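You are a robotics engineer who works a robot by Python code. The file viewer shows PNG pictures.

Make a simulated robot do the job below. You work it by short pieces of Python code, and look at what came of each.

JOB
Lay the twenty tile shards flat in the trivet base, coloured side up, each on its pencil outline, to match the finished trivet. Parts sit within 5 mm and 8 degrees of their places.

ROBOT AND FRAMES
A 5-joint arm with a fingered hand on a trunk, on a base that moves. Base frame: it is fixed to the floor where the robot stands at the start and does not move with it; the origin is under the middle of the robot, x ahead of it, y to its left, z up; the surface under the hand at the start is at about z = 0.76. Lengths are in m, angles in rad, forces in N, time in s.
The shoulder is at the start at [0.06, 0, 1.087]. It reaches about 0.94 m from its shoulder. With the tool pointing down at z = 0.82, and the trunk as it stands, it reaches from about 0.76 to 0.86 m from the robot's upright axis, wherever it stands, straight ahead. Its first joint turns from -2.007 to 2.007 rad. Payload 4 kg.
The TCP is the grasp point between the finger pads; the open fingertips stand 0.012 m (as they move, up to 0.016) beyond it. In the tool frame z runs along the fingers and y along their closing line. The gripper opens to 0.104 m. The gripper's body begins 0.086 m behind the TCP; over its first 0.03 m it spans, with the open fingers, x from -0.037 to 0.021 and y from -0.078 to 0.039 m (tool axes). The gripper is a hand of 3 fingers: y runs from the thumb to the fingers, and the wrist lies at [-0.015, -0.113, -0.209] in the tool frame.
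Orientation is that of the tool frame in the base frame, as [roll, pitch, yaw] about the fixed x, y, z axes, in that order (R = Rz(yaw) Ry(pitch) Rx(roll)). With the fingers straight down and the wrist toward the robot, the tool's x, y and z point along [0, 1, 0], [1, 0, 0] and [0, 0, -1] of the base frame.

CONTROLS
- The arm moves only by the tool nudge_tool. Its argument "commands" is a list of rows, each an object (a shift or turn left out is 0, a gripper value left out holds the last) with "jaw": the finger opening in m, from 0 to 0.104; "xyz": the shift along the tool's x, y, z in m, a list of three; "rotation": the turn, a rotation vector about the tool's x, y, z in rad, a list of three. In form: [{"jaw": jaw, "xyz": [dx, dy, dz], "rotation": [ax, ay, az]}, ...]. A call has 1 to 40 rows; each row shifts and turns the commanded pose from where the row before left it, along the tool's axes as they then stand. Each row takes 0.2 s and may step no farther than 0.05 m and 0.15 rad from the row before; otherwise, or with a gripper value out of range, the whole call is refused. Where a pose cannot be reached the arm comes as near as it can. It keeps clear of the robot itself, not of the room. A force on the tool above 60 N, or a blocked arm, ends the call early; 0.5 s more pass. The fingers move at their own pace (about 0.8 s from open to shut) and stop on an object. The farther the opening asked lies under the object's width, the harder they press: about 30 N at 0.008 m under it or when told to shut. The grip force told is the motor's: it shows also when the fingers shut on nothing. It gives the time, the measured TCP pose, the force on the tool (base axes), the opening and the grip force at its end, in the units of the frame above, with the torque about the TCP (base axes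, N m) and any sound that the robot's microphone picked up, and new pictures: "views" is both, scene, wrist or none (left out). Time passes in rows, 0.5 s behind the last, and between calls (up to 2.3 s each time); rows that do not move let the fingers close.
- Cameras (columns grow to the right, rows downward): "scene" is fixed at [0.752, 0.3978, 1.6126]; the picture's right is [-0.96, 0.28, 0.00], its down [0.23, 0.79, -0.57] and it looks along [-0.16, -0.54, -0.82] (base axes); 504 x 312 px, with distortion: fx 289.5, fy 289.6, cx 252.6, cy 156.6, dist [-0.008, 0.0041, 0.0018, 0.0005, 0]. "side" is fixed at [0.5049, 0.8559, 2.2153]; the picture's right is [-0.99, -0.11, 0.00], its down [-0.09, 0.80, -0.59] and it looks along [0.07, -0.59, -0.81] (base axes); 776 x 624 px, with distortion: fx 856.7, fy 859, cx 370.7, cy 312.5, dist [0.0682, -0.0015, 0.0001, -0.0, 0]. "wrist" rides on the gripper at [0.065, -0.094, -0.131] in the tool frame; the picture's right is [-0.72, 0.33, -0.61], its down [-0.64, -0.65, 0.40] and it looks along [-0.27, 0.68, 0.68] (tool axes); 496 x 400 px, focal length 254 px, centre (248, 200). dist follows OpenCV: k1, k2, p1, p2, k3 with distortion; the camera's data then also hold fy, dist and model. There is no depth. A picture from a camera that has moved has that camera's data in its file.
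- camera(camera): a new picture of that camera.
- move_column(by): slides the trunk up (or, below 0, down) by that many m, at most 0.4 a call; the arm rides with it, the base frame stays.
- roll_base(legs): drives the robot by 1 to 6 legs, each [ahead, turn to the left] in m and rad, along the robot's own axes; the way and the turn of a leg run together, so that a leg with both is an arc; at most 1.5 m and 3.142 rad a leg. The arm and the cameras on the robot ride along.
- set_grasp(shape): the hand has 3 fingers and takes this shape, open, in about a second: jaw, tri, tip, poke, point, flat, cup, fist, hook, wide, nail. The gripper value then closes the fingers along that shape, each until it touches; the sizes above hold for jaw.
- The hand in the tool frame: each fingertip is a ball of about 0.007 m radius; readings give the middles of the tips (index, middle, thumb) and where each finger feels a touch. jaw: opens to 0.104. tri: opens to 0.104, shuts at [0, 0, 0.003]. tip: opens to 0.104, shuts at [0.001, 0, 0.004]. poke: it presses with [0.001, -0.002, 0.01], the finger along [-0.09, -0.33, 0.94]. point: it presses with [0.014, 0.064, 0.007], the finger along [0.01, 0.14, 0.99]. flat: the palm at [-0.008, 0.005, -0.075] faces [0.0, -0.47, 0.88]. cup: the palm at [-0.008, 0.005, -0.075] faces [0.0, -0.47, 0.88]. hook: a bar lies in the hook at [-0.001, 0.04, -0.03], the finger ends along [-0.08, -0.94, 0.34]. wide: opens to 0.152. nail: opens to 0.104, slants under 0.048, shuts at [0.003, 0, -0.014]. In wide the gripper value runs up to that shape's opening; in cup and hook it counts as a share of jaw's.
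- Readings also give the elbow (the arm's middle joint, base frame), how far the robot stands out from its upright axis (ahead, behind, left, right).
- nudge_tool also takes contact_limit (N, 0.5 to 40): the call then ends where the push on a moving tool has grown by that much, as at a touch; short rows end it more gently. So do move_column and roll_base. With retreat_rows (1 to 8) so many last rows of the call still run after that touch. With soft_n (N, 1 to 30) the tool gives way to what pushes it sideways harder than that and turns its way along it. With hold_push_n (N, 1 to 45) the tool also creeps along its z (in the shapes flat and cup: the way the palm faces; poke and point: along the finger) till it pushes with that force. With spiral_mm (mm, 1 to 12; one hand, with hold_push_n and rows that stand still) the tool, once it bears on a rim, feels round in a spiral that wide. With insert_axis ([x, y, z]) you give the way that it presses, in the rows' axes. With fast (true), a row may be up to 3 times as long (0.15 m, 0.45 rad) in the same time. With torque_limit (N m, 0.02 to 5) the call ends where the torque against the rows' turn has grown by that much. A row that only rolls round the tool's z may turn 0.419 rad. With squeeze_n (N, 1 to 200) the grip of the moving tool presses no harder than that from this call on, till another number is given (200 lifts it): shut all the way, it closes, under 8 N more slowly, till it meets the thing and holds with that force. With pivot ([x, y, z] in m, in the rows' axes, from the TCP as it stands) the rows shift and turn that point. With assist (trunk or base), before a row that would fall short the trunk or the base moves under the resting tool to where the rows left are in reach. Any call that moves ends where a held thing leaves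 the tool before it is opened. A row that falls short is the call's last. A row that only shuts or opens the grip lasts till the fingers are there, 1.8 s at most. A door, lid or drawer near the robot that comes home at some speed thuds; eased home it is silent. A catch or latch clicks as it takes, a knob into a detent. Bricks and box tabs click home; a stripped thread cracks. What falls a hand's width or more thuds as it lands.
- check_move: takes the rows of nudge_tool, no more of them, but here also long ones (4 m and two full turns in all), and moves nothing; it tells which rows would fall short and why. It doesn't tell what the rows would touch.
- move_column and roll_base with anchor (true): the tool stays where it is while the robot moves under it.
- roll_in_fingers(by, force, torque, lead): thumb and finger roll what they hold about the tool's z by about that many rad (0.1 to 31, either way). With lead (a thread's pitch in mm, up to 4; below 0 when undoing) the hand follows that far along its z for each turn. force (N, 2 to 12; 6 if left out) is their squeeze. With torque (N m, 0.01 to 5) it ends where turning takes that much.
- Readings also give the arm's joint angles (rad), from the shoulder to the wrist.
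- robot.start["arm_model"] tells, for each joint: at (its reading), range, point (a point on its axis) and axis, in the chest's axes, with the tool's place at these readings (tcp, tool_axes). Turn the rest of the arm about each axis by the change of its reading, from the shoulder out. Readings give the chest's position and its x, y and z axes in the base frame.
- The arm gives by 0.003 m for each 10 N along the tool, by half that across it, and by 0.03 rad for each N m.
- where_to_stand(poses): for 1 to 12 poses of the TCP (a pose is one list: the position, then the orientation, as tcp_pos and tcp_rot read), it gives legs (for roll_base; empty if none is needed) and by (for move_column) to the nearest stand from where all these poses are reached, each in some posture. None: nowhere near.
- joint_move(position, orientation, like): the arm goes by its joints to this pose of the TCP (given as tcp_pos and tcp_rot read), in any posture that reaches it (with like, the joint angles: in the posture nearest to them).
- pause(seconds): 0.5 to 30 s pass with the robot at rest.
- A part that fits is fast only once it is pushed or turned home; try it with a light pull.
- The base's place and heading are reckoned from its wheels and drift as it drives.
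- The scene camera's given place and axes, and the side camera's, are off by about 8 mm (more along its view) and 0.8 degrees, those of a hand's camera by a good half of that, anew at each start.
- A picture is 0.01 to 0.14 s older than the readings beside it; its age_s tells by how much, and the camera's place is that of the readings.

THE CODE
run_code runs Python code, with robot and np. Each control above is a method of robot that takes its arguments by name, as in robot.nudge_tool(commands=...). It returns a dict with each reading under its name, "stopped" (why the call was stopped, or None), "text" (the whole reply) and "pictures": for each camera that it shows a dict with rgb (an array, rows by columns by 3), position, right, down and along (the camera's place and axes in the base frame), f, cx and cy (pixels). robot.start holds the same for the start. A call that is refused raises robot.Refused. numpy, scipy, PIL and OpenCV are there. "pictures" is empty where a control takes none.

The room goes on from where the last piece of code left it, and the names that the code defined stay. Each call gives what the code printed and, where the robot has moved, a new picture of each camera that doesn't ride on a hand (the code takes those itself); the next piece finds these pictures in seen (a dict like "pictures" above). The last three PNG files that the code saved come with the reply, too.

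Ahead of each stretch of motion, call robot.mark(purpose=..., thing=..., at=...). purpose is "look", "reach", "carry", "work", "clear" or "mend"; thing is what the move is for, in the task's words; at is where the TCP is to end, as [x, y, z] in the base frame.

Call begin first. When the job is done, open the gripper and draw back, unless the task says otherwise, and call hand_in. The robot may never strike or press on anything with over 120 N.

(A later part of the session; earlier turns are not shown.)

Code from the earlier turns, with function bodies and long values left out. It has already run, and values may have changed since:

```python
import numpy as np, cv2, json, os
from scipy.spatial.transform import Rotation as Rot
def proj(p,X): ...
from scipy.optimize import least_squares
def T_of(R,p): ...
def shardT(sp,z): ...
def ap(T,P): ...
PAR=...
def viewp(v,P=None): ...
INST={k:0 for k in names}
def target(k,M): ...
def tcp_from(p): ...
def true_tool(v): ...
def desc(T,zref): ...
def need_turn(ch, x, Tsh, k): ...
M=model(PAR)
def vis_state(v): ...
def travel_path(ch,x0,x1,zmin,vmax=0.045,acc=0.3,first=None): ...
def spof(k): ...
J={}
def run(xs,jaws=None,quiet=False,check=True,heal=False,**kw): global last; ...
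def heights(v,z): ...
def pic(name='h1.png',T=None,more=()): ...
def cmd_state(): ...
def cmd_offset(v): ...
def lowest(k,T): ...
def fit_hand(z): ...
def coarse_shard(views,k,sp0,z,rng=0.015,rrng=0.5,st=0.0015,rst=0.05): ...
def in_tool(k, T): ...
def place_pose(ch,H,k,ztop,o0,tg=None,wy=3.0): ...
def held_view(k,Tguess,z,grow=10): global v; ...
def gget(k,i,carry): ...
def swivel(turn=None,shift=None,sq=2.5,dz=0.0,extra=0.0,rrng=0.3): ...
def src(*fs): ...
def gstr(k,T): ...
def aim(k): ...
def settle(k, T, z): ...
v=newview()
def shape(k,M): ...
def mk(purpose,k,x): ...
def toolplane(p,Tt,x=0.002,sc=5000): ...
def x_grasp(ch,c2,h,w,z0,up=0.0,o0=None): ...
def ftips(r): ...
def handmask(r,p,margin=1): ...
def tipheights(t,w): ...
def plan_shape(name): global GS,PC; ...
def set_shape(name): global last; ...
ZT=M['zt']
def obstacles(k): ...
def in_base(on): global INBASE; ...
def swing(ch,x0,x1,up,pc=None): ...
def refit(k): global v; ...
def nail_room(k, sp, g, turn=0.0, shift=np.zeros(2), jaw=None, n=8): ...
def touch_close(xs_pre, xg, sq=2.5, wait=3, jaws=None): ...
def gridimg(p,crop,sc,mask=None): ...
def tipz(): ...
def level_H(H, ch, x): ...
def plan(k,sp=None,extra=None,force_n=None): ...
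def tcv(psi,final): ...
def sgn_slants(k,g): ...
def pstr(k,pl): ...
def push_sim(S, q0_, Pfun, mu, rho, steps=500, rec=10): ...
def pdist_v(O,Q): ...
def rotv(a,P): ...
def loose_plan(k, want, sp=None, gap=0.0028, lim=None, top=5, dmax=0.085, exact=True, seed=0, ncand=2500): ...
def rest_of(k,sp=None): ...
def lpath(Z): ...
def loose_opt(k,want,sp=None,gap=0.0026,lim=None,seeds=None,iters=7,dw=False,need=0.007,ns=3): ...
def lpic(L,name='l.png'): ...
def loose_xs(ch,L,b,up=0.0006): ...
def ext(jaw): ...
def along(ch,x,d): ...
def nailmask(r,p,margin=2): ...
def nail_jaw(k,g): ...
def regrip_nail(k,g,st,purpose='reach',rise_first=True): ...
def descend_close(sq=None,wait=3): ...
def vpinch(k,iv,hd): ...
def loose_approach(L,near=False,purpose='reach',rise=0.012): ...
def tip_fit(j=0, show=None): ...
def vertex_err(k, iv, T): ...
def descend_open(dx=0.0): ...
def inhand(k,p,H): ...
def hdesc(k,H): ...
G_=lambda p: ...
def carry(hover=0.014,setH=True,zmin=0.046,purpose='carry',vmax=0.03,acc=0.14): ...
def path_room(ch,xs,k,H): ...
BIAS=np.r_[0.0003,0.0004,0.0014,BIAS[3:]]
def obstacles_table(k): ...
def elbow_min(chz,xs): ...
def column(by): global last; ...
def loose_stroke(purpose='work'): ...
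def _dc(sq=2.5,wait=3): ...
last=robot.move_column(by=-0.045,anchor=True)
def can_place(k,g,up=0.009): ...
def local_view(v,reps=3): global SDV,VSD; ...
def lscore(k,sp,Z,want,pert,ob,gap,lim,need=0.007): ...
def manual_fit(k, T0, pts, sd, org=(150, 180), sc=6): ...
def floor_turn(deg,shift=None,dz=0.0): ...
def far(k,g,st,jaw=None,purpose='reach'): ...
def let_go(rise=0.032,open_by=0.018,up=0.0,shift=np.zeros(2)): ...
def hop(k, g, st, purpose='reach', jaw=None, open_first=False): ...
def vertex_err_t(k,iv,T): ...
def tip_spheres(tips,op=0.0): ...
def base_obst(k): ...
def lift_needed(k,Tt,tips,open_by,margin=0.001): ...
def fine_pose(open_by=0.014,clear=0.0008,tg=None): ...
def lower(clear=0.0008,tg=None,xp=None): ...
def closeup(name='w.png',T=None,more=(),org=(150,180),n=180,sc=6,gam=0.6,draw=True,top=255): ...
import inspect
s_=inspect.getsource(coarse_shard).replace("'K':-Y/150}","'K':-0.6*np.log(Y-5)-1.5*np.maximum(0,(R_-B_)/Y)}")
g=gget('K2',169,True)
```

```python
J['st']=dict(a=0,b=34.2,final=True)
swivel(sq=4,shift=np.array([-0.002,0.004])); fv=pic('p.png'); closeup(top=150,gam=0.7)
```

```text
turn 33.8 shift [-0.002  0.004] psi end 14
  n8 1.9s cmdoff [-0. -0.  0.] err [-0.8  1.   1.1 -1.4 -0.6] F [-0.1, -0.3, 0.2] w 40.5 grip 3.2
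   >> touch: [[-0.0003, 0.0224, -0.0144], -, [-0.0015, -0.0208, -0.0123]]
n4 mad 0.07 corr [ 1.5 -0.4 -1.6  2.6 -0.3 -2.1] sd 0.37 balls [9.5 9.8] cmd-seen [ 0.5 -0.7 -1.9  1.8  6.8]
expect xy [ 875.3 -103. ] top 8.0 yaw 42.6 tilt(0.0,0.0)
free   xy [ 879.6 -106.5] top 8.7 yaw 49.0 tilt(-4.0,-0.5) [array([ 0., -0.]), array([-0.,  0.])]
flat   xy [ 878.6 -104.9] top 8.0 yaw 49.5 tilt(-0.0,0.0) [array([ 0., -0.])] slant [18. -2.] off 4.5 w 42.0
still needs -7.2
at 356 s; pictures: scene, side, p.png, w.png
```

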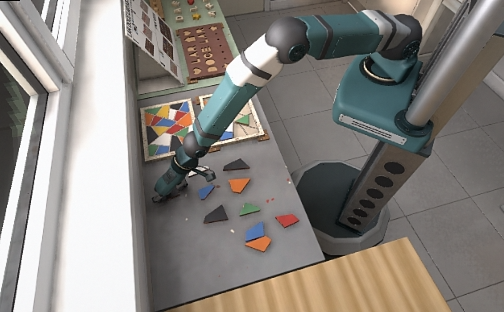

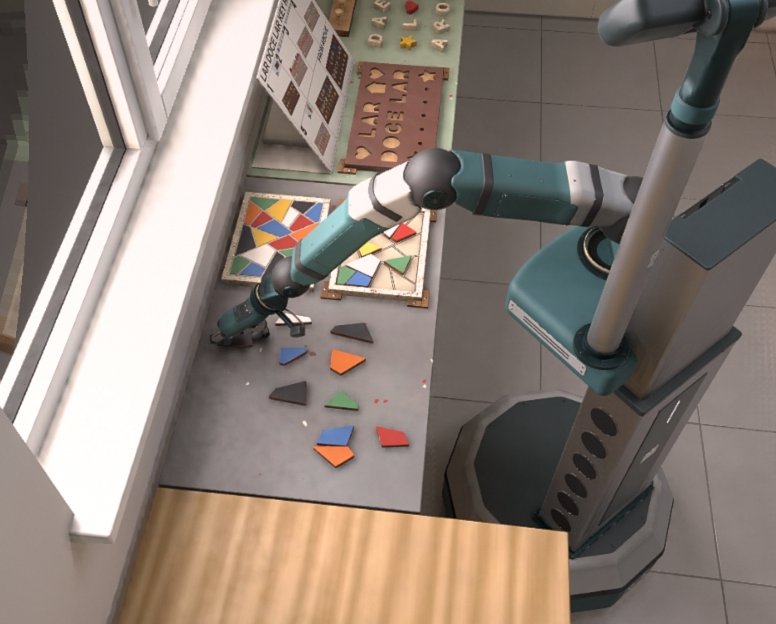

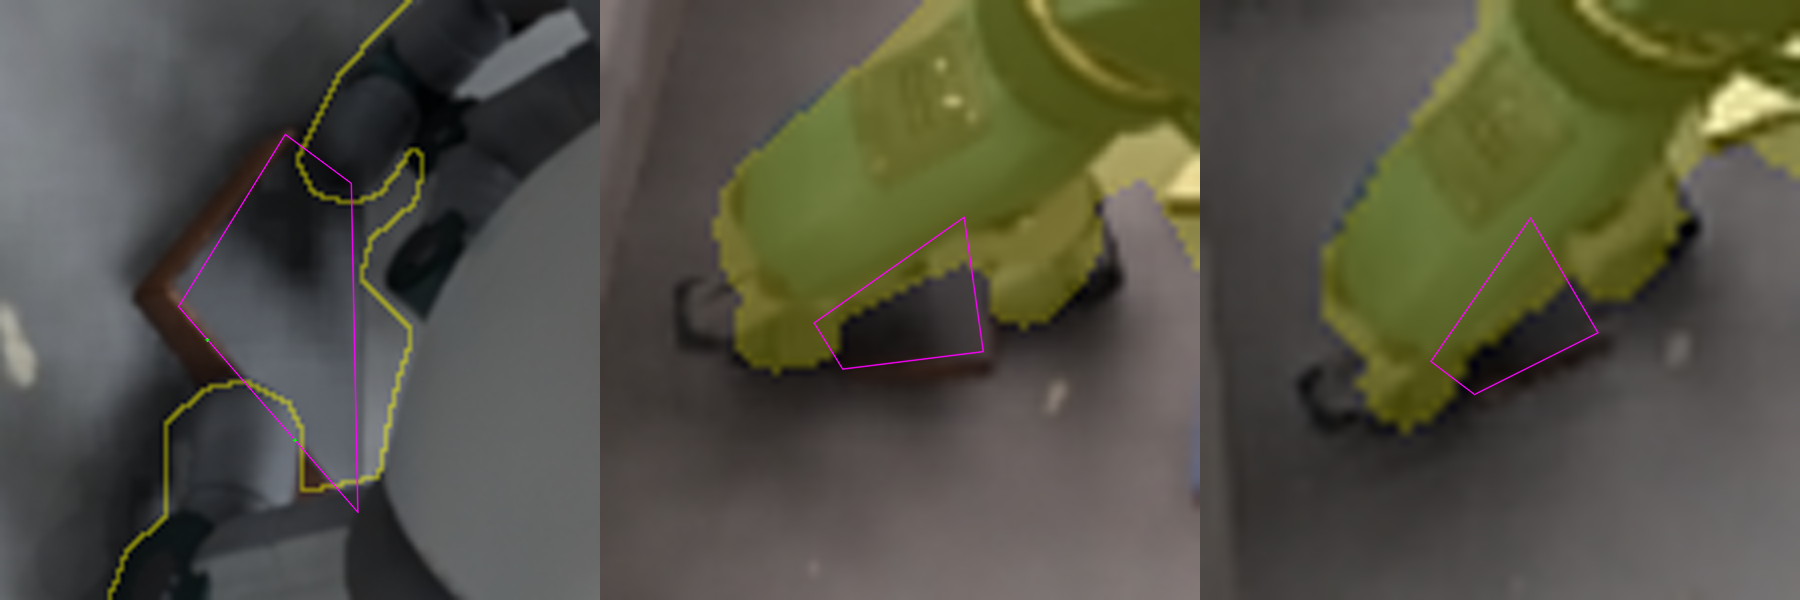

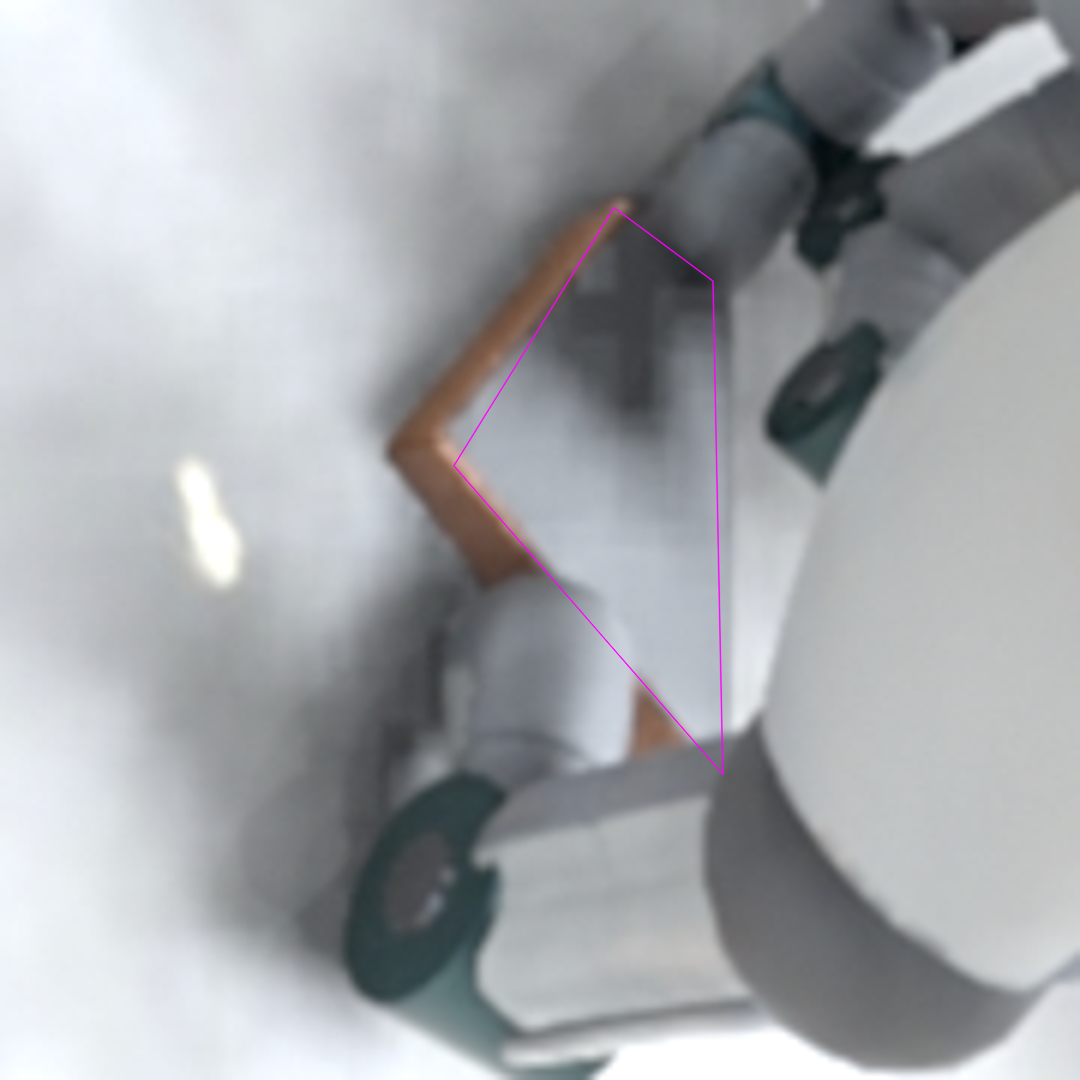

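```python
print([(e['f'],e['res'].round(1)) for e in v['ms']])
PAR['v:%d'%v['id']][:]=0; v['ms']=[]; print('balls',heights(v,M['zt']),'cmd-seen',(cmd_offset(v)*1e3).round(1))
pts=[('c',(627,199)),('c',(431,437)),('e',(540,557)),('e',(684,740)),('e',(731,330)),('e',(733,700))]
Tf=manual_fit('K2',J['Tg'],pts,[0.005,0.005,1e-5,1e-4,1e-4,0.1]); print(desc(Tf,M['zt']),in_tool('K2',Tf))
T=manual_fit('K2',J['Tg'],pts,[0.003,0.003,0.0015,0.1,0.1,0.1]); print(desc(T,M['zt']),'low %.1f'%((lowest('K2',T)-M['zt'])*1e3),in_tool('K2',T))
J['T']=T; J['ms']=[]; fv=pic('p.png',more=[('K2',Tf)]); closeup(top=150,gam=0.7,more=[('K2',Tf)])
```

```text
[(('shard', 'B3', 0, 0), array([-0. , -0.1])), (('shard', 'B3', 1, 0), array([0. , 0.2])), (('shard', 'B3', 2, 0), array([-0.2, -0.1])), (('shard', 'B3', 4, 0), array([-0.,  0.]))]
balls [7.3 7.6] cmd-seen [ 0.4 -0.4  0.4  1.3  4.4]
manual [-0.2  0.6  2.1 -0.7 -0.8 -3.7  1.5  4.2]
xy [ 876.  -103.5] top 8.0 yaw 43.9 tilt(-0.0,0.0) slant [11. -9.] off 2.0 w 42.4
manual [ 0.4 -0.3  0.4 -0.4 -1.1 -4.   0.   3.8]
xy [ 878.4 -103.9] top 6.6 yaw 45.1 tilt(-4.6,1.3) low -3.6 slant [13. -7.] off 3.1 w 42.0
at 356 s; pictures: p.png, w.png
```

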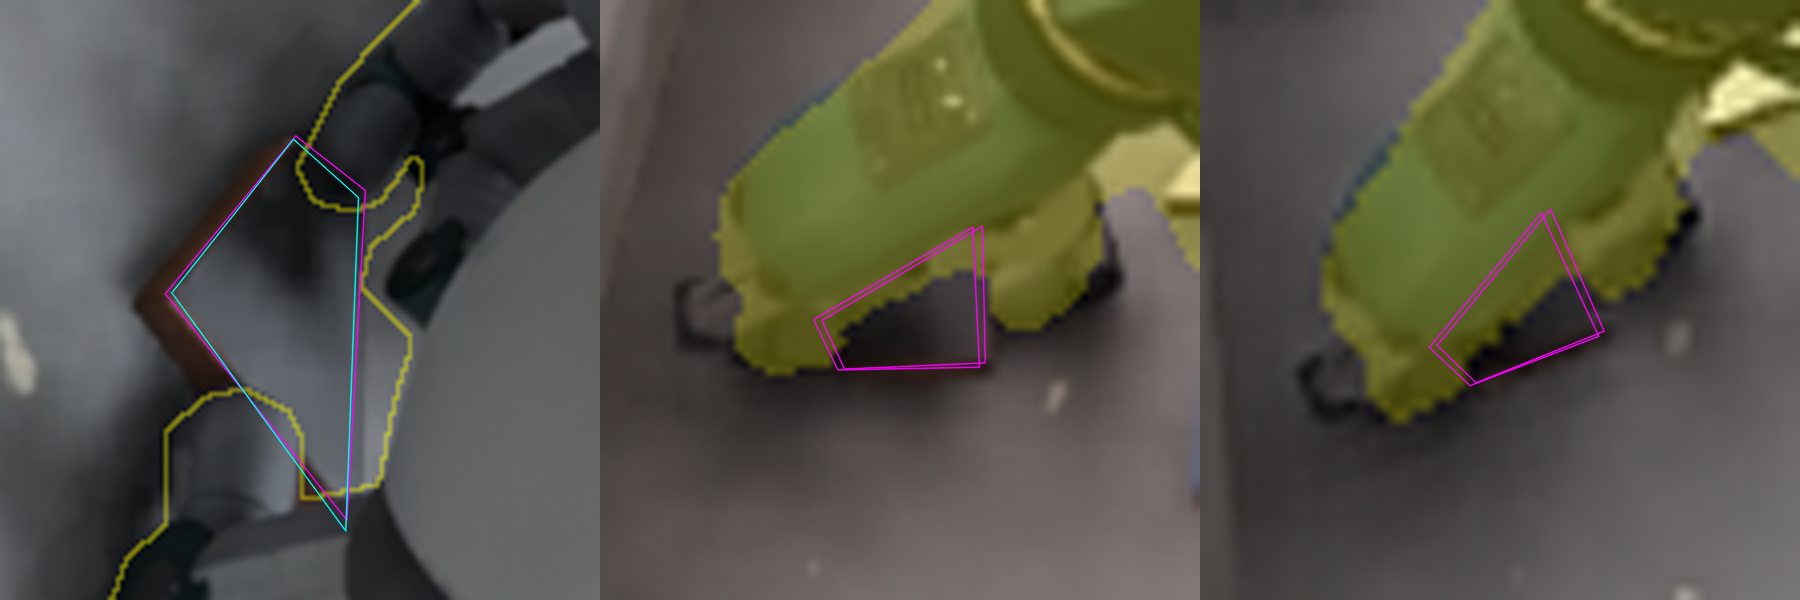

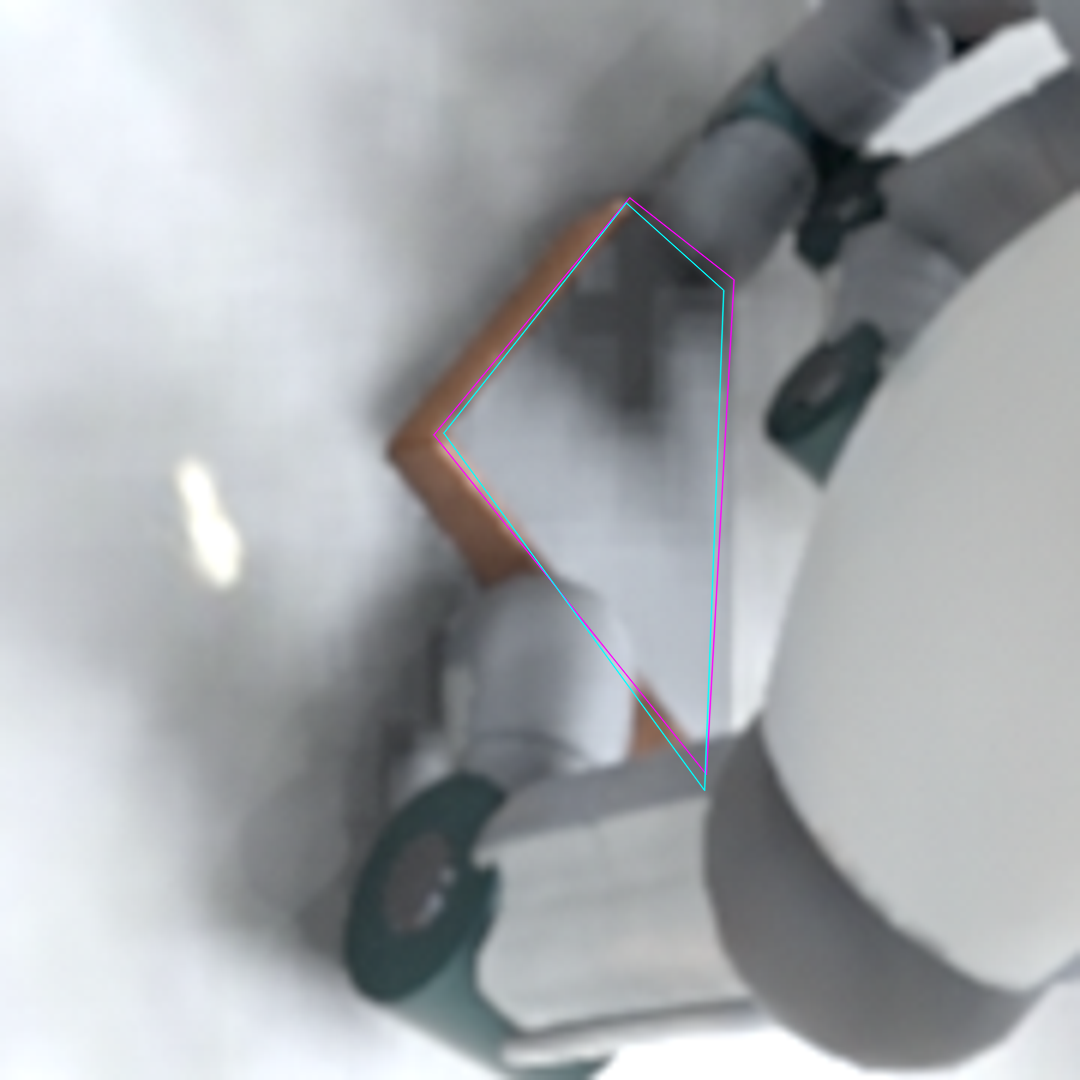

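```python
def mfit(k,T0,corners,edges,sd,org=(150,180),sc=6,pivot=False):
    # corners: {vertex:(u,v)}, edges: [(edge,(u,v))] in the enlarged crop
    p=viewp(v); S=shape(k,M); sd=np.array(sd); n=len(S); cv=lambda u:(np.array(u)+0.5)/sc-0.5+org; A=true_tool(v)[:3,:3] if pivot else np.eye(3)
    TT=lambda x:T_of(Rot.from_rotvec(A@x[3:]).as_matrix()@T0[:3,:3],T0[:3,3]+A@x[:3])
    def res(x):
        U=proj(p,ap(TT(x),S)); r=[]
        for i,u in corners.items(): r+=list(U[i]-cv(u))
        for i,u in edges: d=U[(i+1)%n]-U[i]; e=cv(u)-U[i]; r.append((d[0]*e[1]-d[1]*e[0])/np.linalg.norm(d))
        return np.array(r)
    o=least_squares(lambda x:np.r_[res(x)/0.5,x/sd],np.zeros(6),x_scale=[1e-3]*3+[0.02]*3); print('manual',res(o.x).round(1)); return TT(o.x)
def cpx(k,T,org=(150,180),sc=6): return ((proj(viewp(v),ap(T,shape(k,M)))-org+0.5)*sc-0.5).round(0)
print(cpx('K2',Tf))
```

```text
[[626. 202.]
 [443. 433.]
 [704. 790.]
 [723. 290.]]
at 356 s; pictures: none, as the robot has not moved
```

```python
cs={0:(627,199),1:(433,437)}; es=[(1,(540,557)),(1,(688,738)),(2,(731,330)),(2,(733,700))]
Tf=mfit('K2',J['Tg'],cs,es,[0.005,0.005,1e-5,1e-4,1e-4,0.1]); print(desc(Tf,M['zt']),in_tool('K2',Tf))
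T=mfit('K2',J['Tg'],cs,es,[0.003,0.003,0.0015,0.15,0.15,0.1]); print(desc(T,M['zt']),'low %.1f'%((lowest('K2',T)-M['zt'])*1e3),in_tool('K2',T))
J['T']=T; J['ms']=[]; fv=pic('p.png'); closeup(top=150,gam=0.7,more=[('K2',Tf)]); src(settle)
```

```text
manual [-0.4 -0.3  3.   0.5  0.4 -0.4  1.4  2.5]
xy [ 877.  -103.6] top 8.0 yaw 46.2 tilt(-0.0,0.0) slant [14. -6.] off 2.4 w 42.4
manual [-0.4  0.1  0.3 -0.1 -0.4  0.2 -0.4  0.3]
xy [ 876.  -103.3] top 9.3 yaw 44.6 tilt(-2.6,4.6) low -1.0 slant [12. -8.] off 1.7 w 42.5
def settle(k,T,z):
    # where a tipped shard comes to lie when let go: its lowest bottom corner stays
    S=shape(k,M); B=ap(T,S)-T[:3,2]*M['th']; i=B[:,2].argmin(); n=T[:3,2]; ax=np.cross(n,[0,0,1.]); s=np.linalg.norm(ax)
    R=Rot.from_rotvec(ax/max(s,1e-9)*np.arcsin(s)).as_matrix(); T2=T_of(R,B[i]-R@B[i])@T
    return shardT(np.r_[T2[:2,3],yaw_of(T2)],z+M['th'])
at 356 s; pictures: p.png, w.png
```

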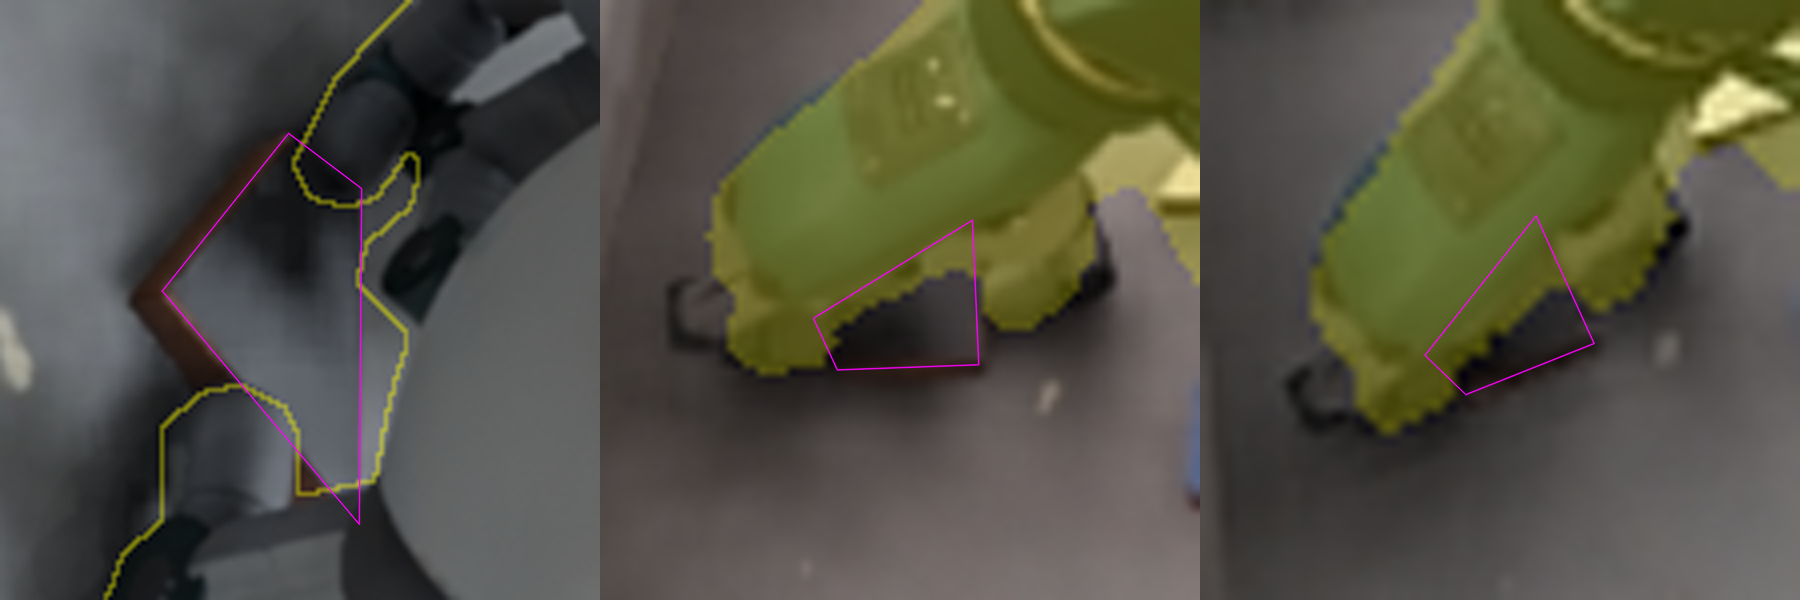

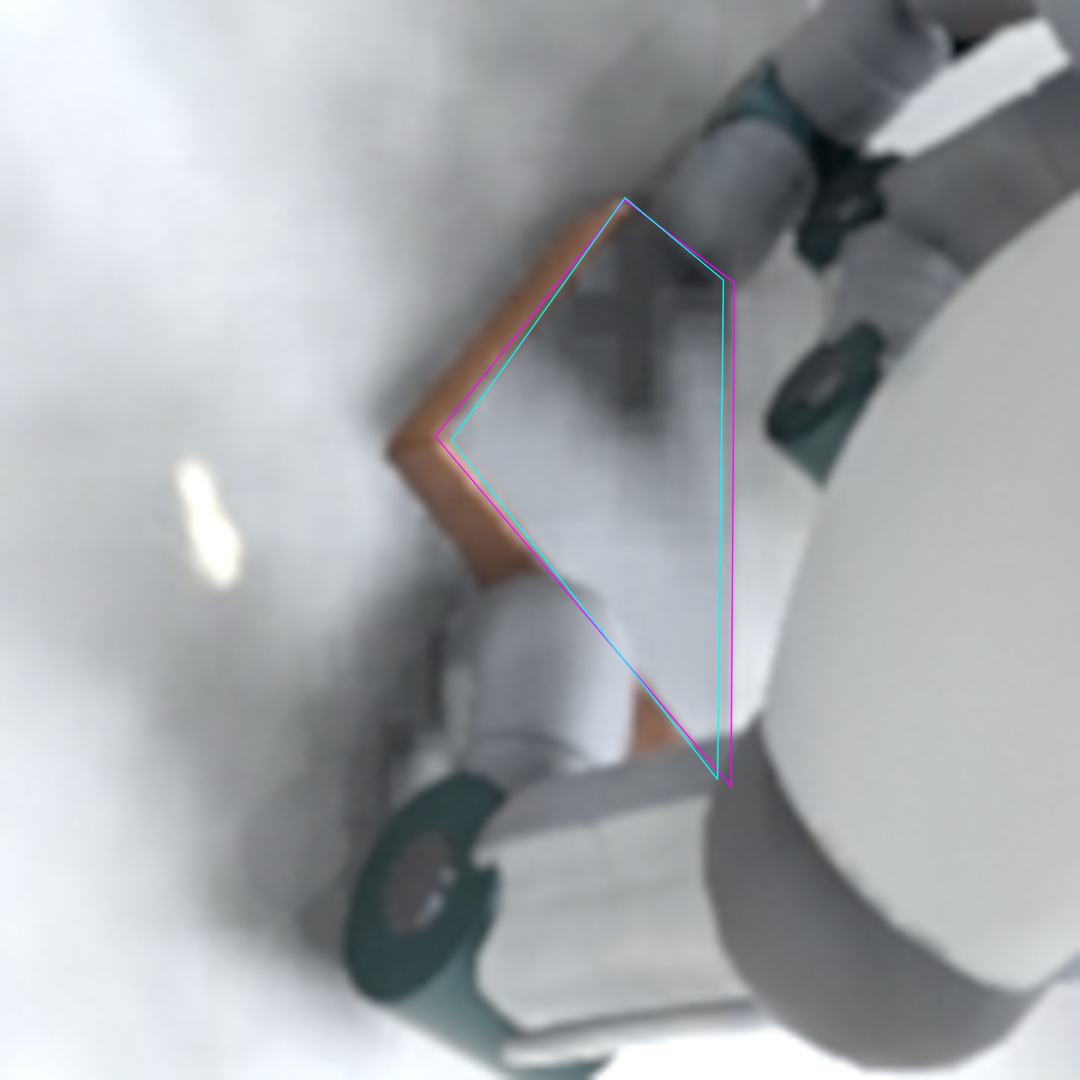

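```python
J['H']=np.linalg.inv(true_tool(v))@J['T']; H0=J['H'].copy(); ch,x0=cmd_state()
Hl=level_H(J['H'],ch,vis_state(v)[1]); print(desc(true_tool(v)@Hl,M['zt']),np.degrees(need_turn(ch,vis_state(v)[1],true_tool(v)@Hl,'K2')))
J['H']=Hl
def carry2(hover=0.016,zmin=0.046,vmax=0.03,acc=0.14,Hreal=None):
    # as carry, but from the table with a known hold; the hand is aimed as if the shard hung level
    k=J['k']; ch,x0=cmd_state(); pre=[x0,x0+[0,0,0.0015,0,0],x0+[0,0,0.005,0,0]]; Hl=level_H(J['H'],ch,vis_state(v)[1])
    xh,Ts=place_pose(ch,Hl,k,M['zf']+M['th']+hover,x0[3:],aim(k)); print('plan',desc(Ts,M['zf'])); xh=xh+BIAS
    xs=np.r_[pre[:-1],travel_path(ch,pre[-1],xh,ZT+zmin+tipz(),vmax=vmax,acc=acc)]
    lo=path_room(ch,xs,k,J['H']); print('least room under the shard on the way %.1f'%(lo*1e3)); assert lo>0.003
    mk('carry',k,xh-[0,0,hover,0,0]); r=run(xs,heal=True); assert r['stopped'] is None,r['stopped']
    INST.pop(k,None); held_view(k,tcp_from(robot.camera(camera='wrist')['pictures']['wrist'])@J['H'],M['zf']); J['H0']=J['H'].copy()
    print(v['q'],'cmd-seen',(cmd_offset(v)*1e3).round(1)); fit_hand(M['zf']); print('gaps',gstr(k,J['T']))
J['H']=H0; carry2(hover=0.018); fv=pic('p.png'); closeup(top=200,gam=0.7)
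```

```text
xy [ 876.1 -103.5] top 9.0 yaw 44.6 tilt(-0.7,-0.4) -2.010637322781113
plan xy [ 580.2 -471.3] top 26.0 yaw 0.1 tilt(-0.6,-1.5)
least room under the shard on the way 10.3
  n23 5.0s cmdoff [-0.  0. -0.] err [ 2.3 -0.3 -0.9 -3.9  2.6] F [-0.3, -0.3, -0.3] w 40.5 grip 3.9
   >> touch: [[-0.0001, 0.0223, -0.0149], -, [-0.0002, -0.0213, -0.0131]]
n34 mad 0.36 corr [-2.3  1.  -0.8  1.3  4.  -1.8] sd 0.10 cmd-seen [-0.1  0.4  1.4  4.5  3.4]
rigid xy [ 580.6 -470.7] top 26.4 yaw 0.3 tilt(1.3,3.8)
fit   xy [ 580.3 -471.1] top 26.1 yaw 0.1 tilt(3.8,7.5) [array([-0.3,  0.2]), array([-0.2, -0.6]), array([ 0. , -0.1])] low 15.1
off target [-0.4  0.1 -0. ]
gaps {'R2': np.float64(2.4), 'Y2': np.float64(3.9), 'W2': np.float64(3.6), 'rimy': np.float64(3.0)}
at 361 s; pictures: scene, side, p.png, w.png
```

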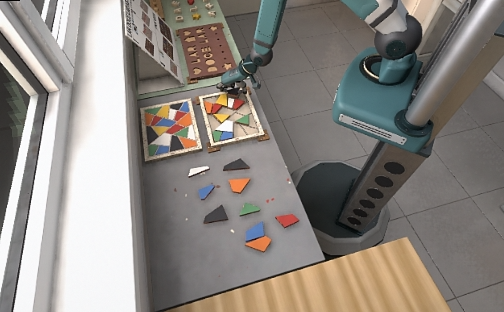

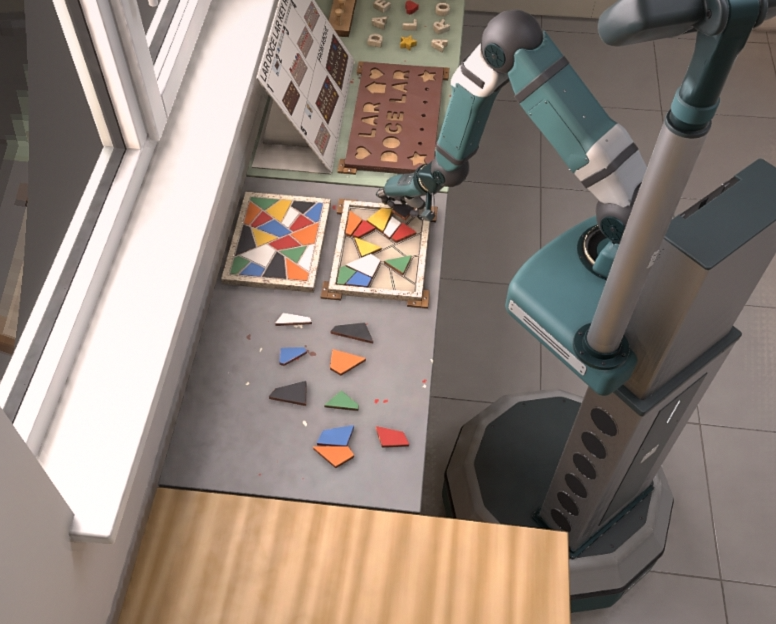

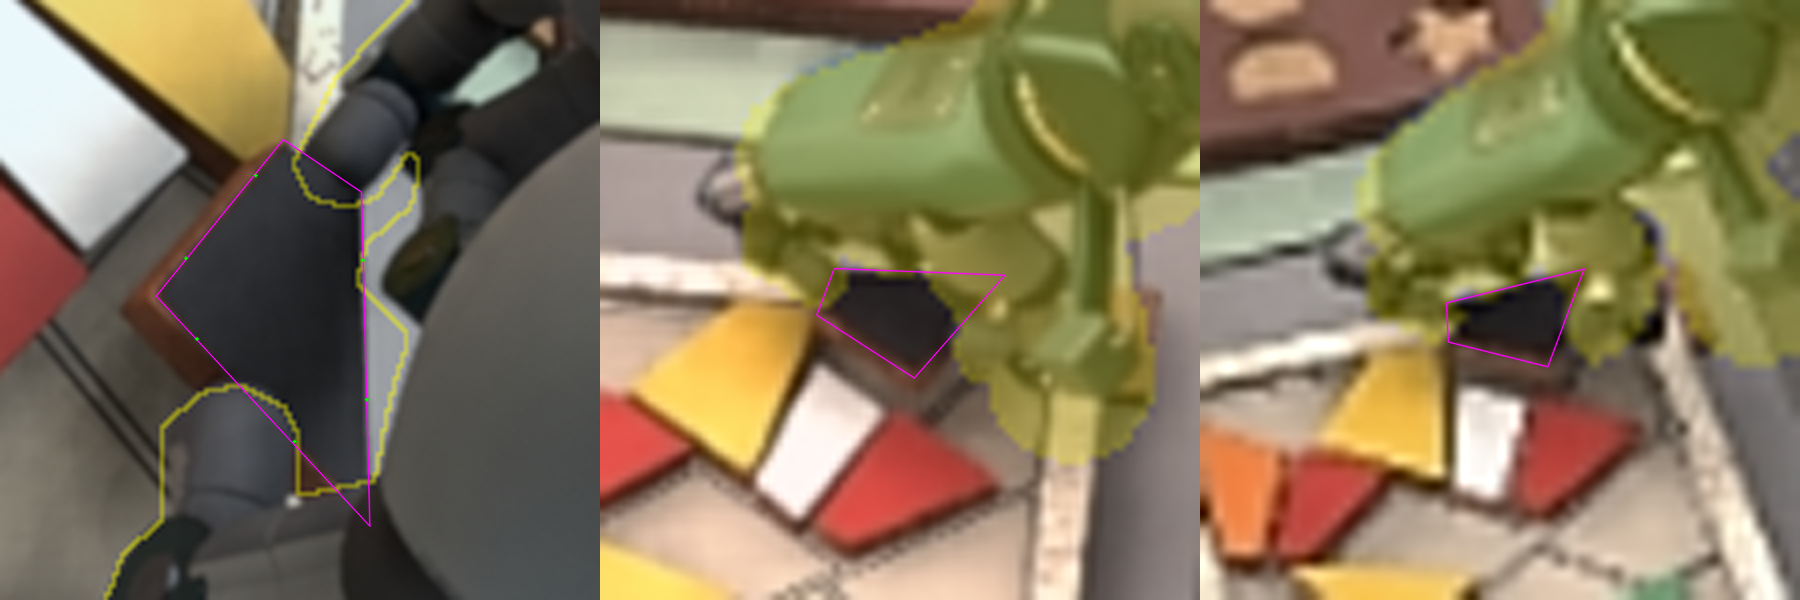

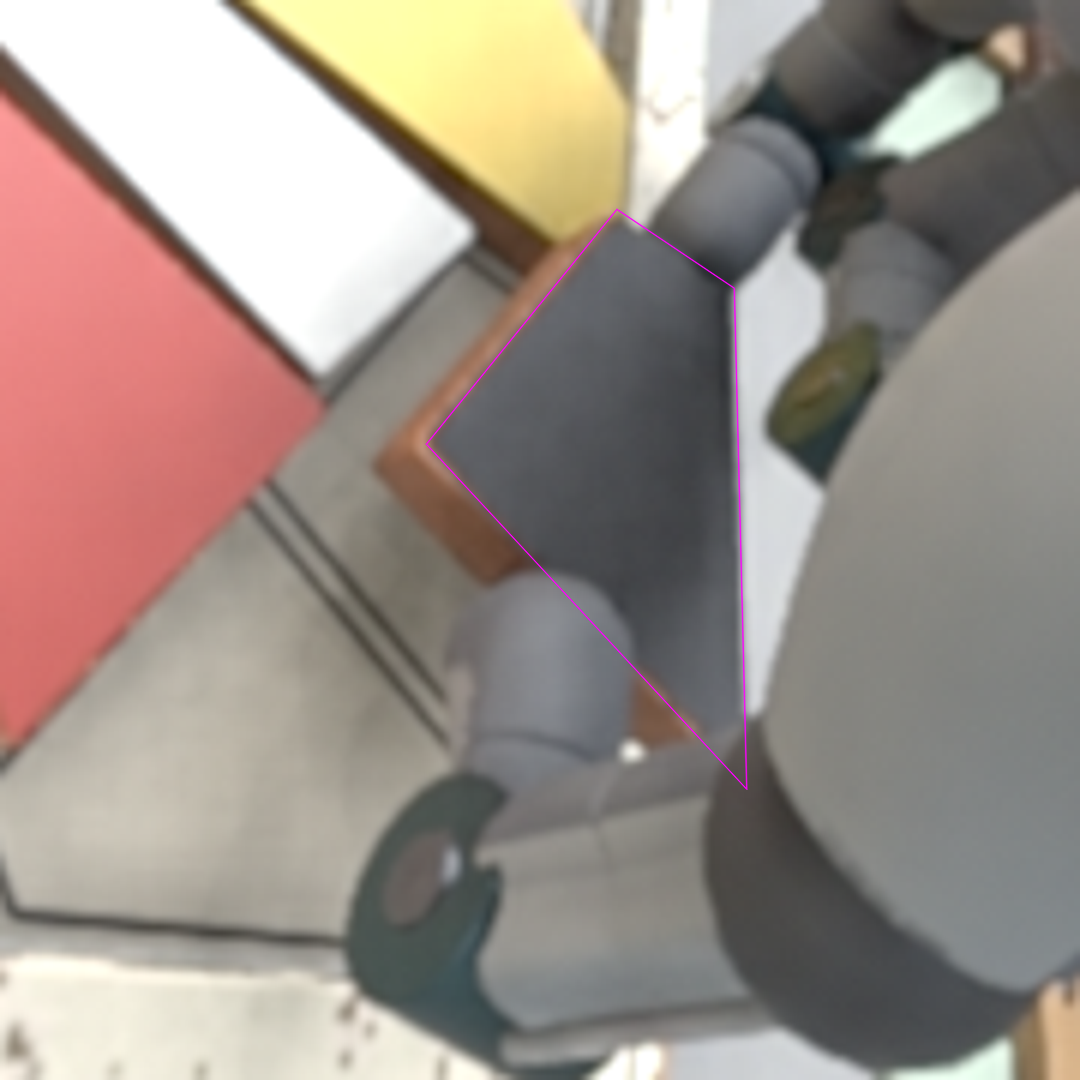

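```python
lower(clear=0.001); fv=pic('p.png',more=[('K2',shardT(target('K2',M),J['T'][2,3]))]); closeup(top=200,gam=0.7)
```

```text
aim [-0.5 -0.1 -0. ] plan xy [ 580.2 -471.3] top 17.1 yaw 0.1 tilt(0.1,0.1) under tips [['Y2', 'rim'], []] tip lows [9. 9.]
move [  0.2  -0.8  -8.9 -12.   -0.2]
  n2 0.8s cmdoff [ 0. -1.  0.] err [ 1.3 -0.2 -0.4  1.1  3.3] F [-1.1, 0.2, -0.4] w 40.5 grip 4.1
   >> touch: [[-0.0004, 0.0228, -0.0141], -, [-0.0005, -0.0209, -0.0132]]
n33 mad 0.30 corr [ 0.1 -0.4  0.2  1.5  0.9 -1.7] sd 0.09 cmd-seen [ 0.5 -0.   1.4 -1.1  2.1]
rigid xy [ 579.9 -471.5] top 17.4 yaw -0.1 tilt(3.5,7.7)
fit   xy [ 579.9 -471.7] top 17.3 yaw -0.5 tilt(3.7,7.7) [array([-0.1,  0.1]), array([ 0. , -0.4]), array([ 0., -0.])] low 6.2
off target [-0.7 -0.5 -0.6]
tip lows [8.8 8.9] gaps {'R2': np.float64(2.9), 'Y2': np.float64(4.1), 'W2': np.float64(4.5), 'rimy': np.float64(2.3)}
at 362 s; pictures: scene, side, p.png, w.png
```

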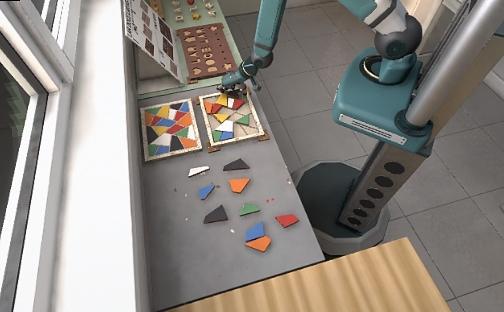

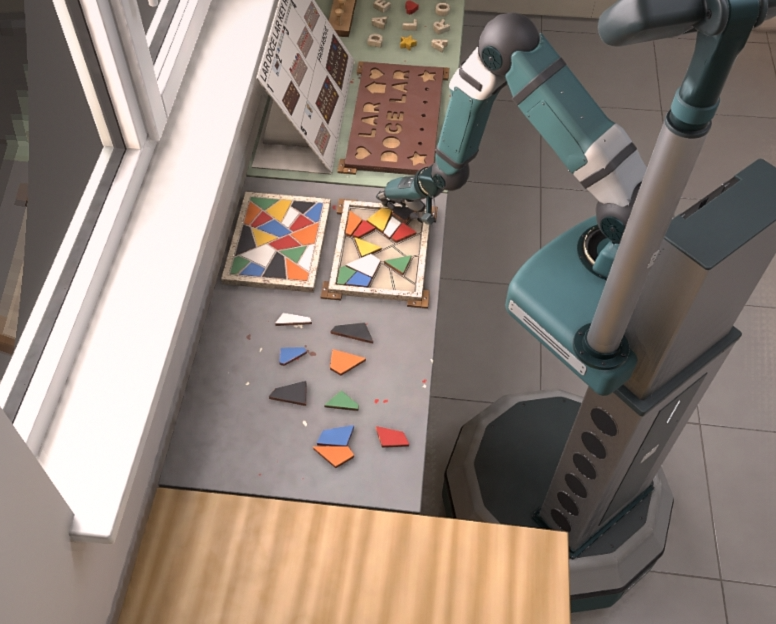

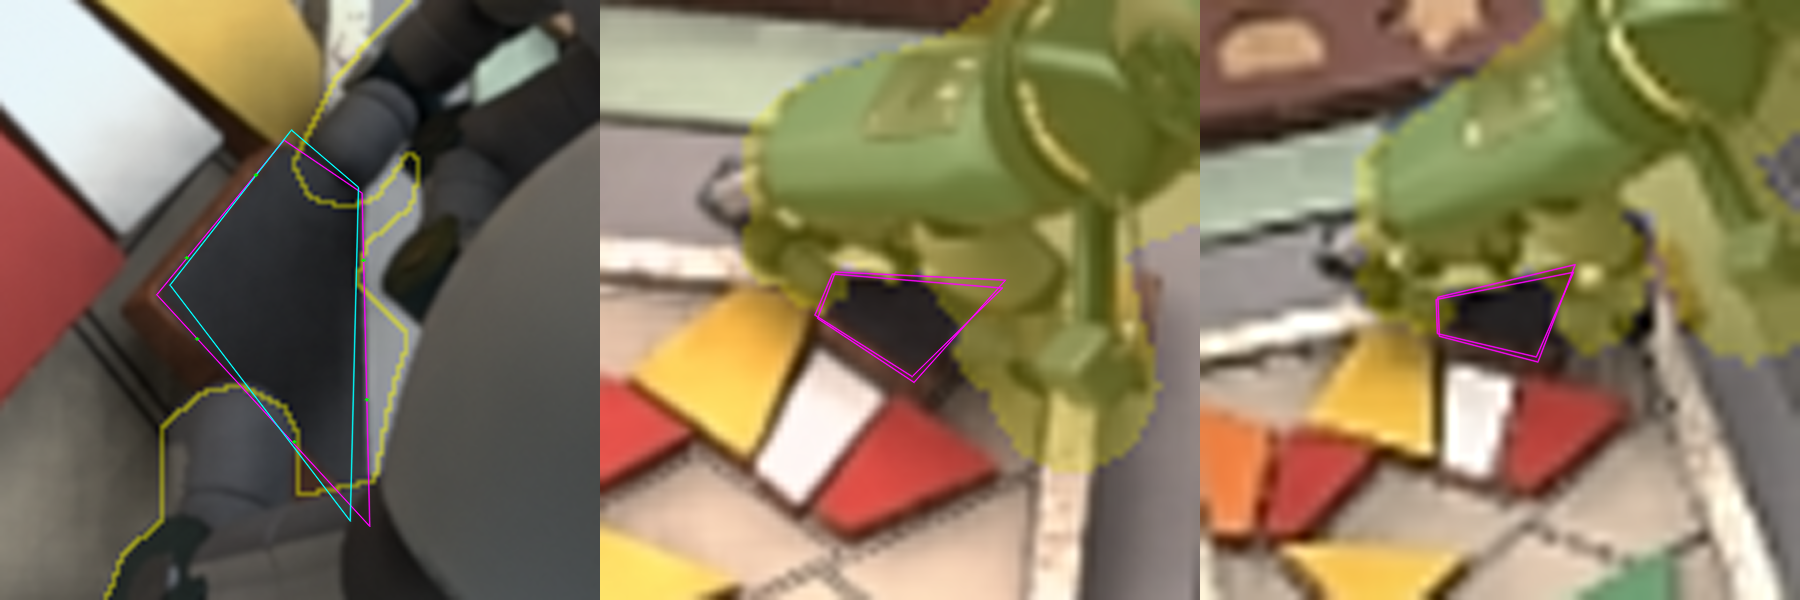

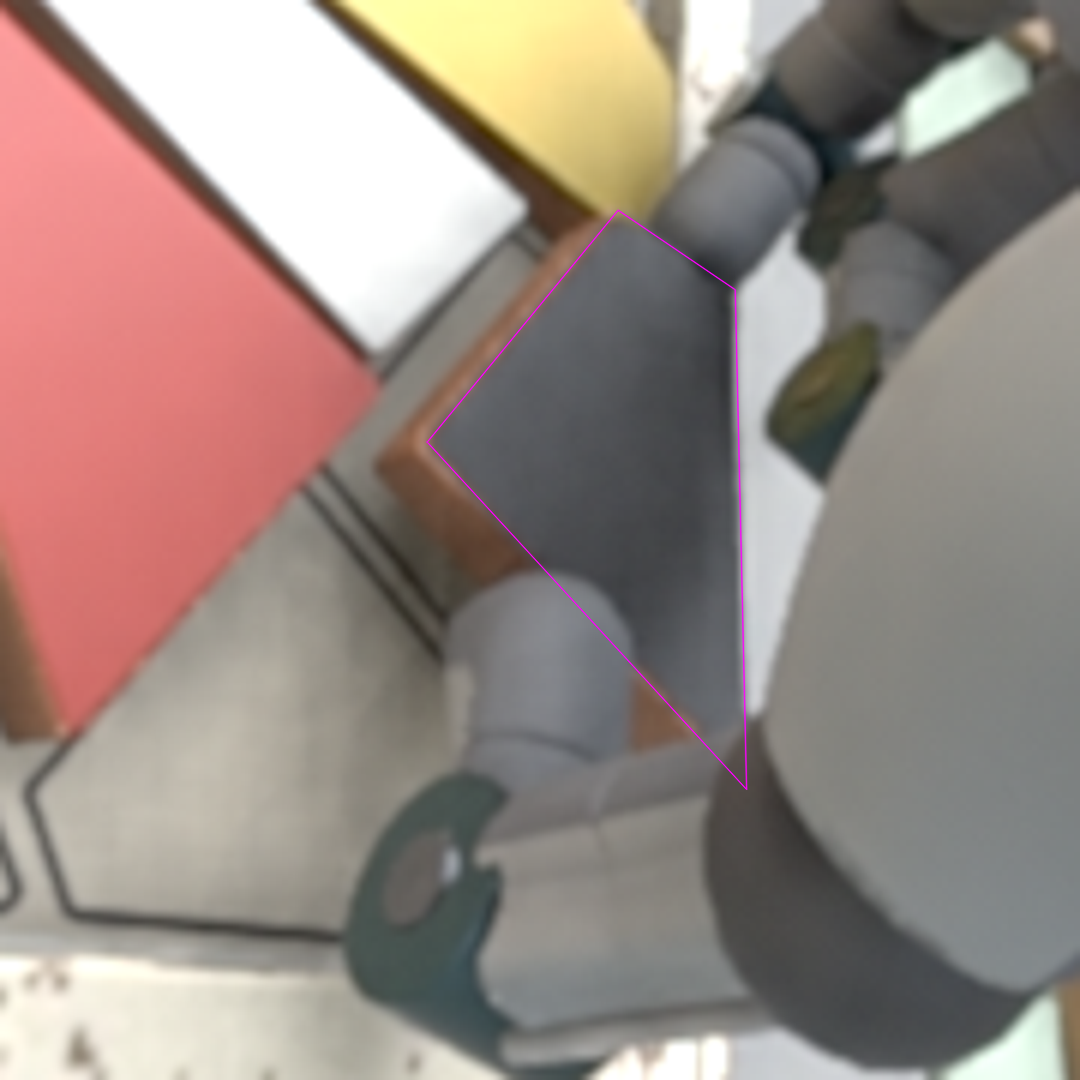

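```python
let_go(rise=0.034,open_by=0.0068,shift=np.array([0.0006,0.0013])); closeup(top=200,gam=0.7)
```

```text
n7 2.1s cmdoff [ 0. -0.  0.] err [ 0.4 -0.2  1.2 -0.3  4.6] F [-0.2, 0.4, 1.1] w 45.9 grip 0.1
n35 mad 0.33 corr [-0.4  0.   0.4  3.3 -0.7 -0.1] sd 0.14
PLACED K2 off [-1.3 -0.5 -0.7] [array([0.1, 0. ]), array([-0.1, -0.1]), array([-0.3, -0.1])]
gaps {'R2': np.float64(3.2), 'Y2': np.float64(4.6), 'W2': np.float64(4.8), 'rimy': np.float64(2.2)}
at 364 s; pictures: scene, side, p.png, w.png
```

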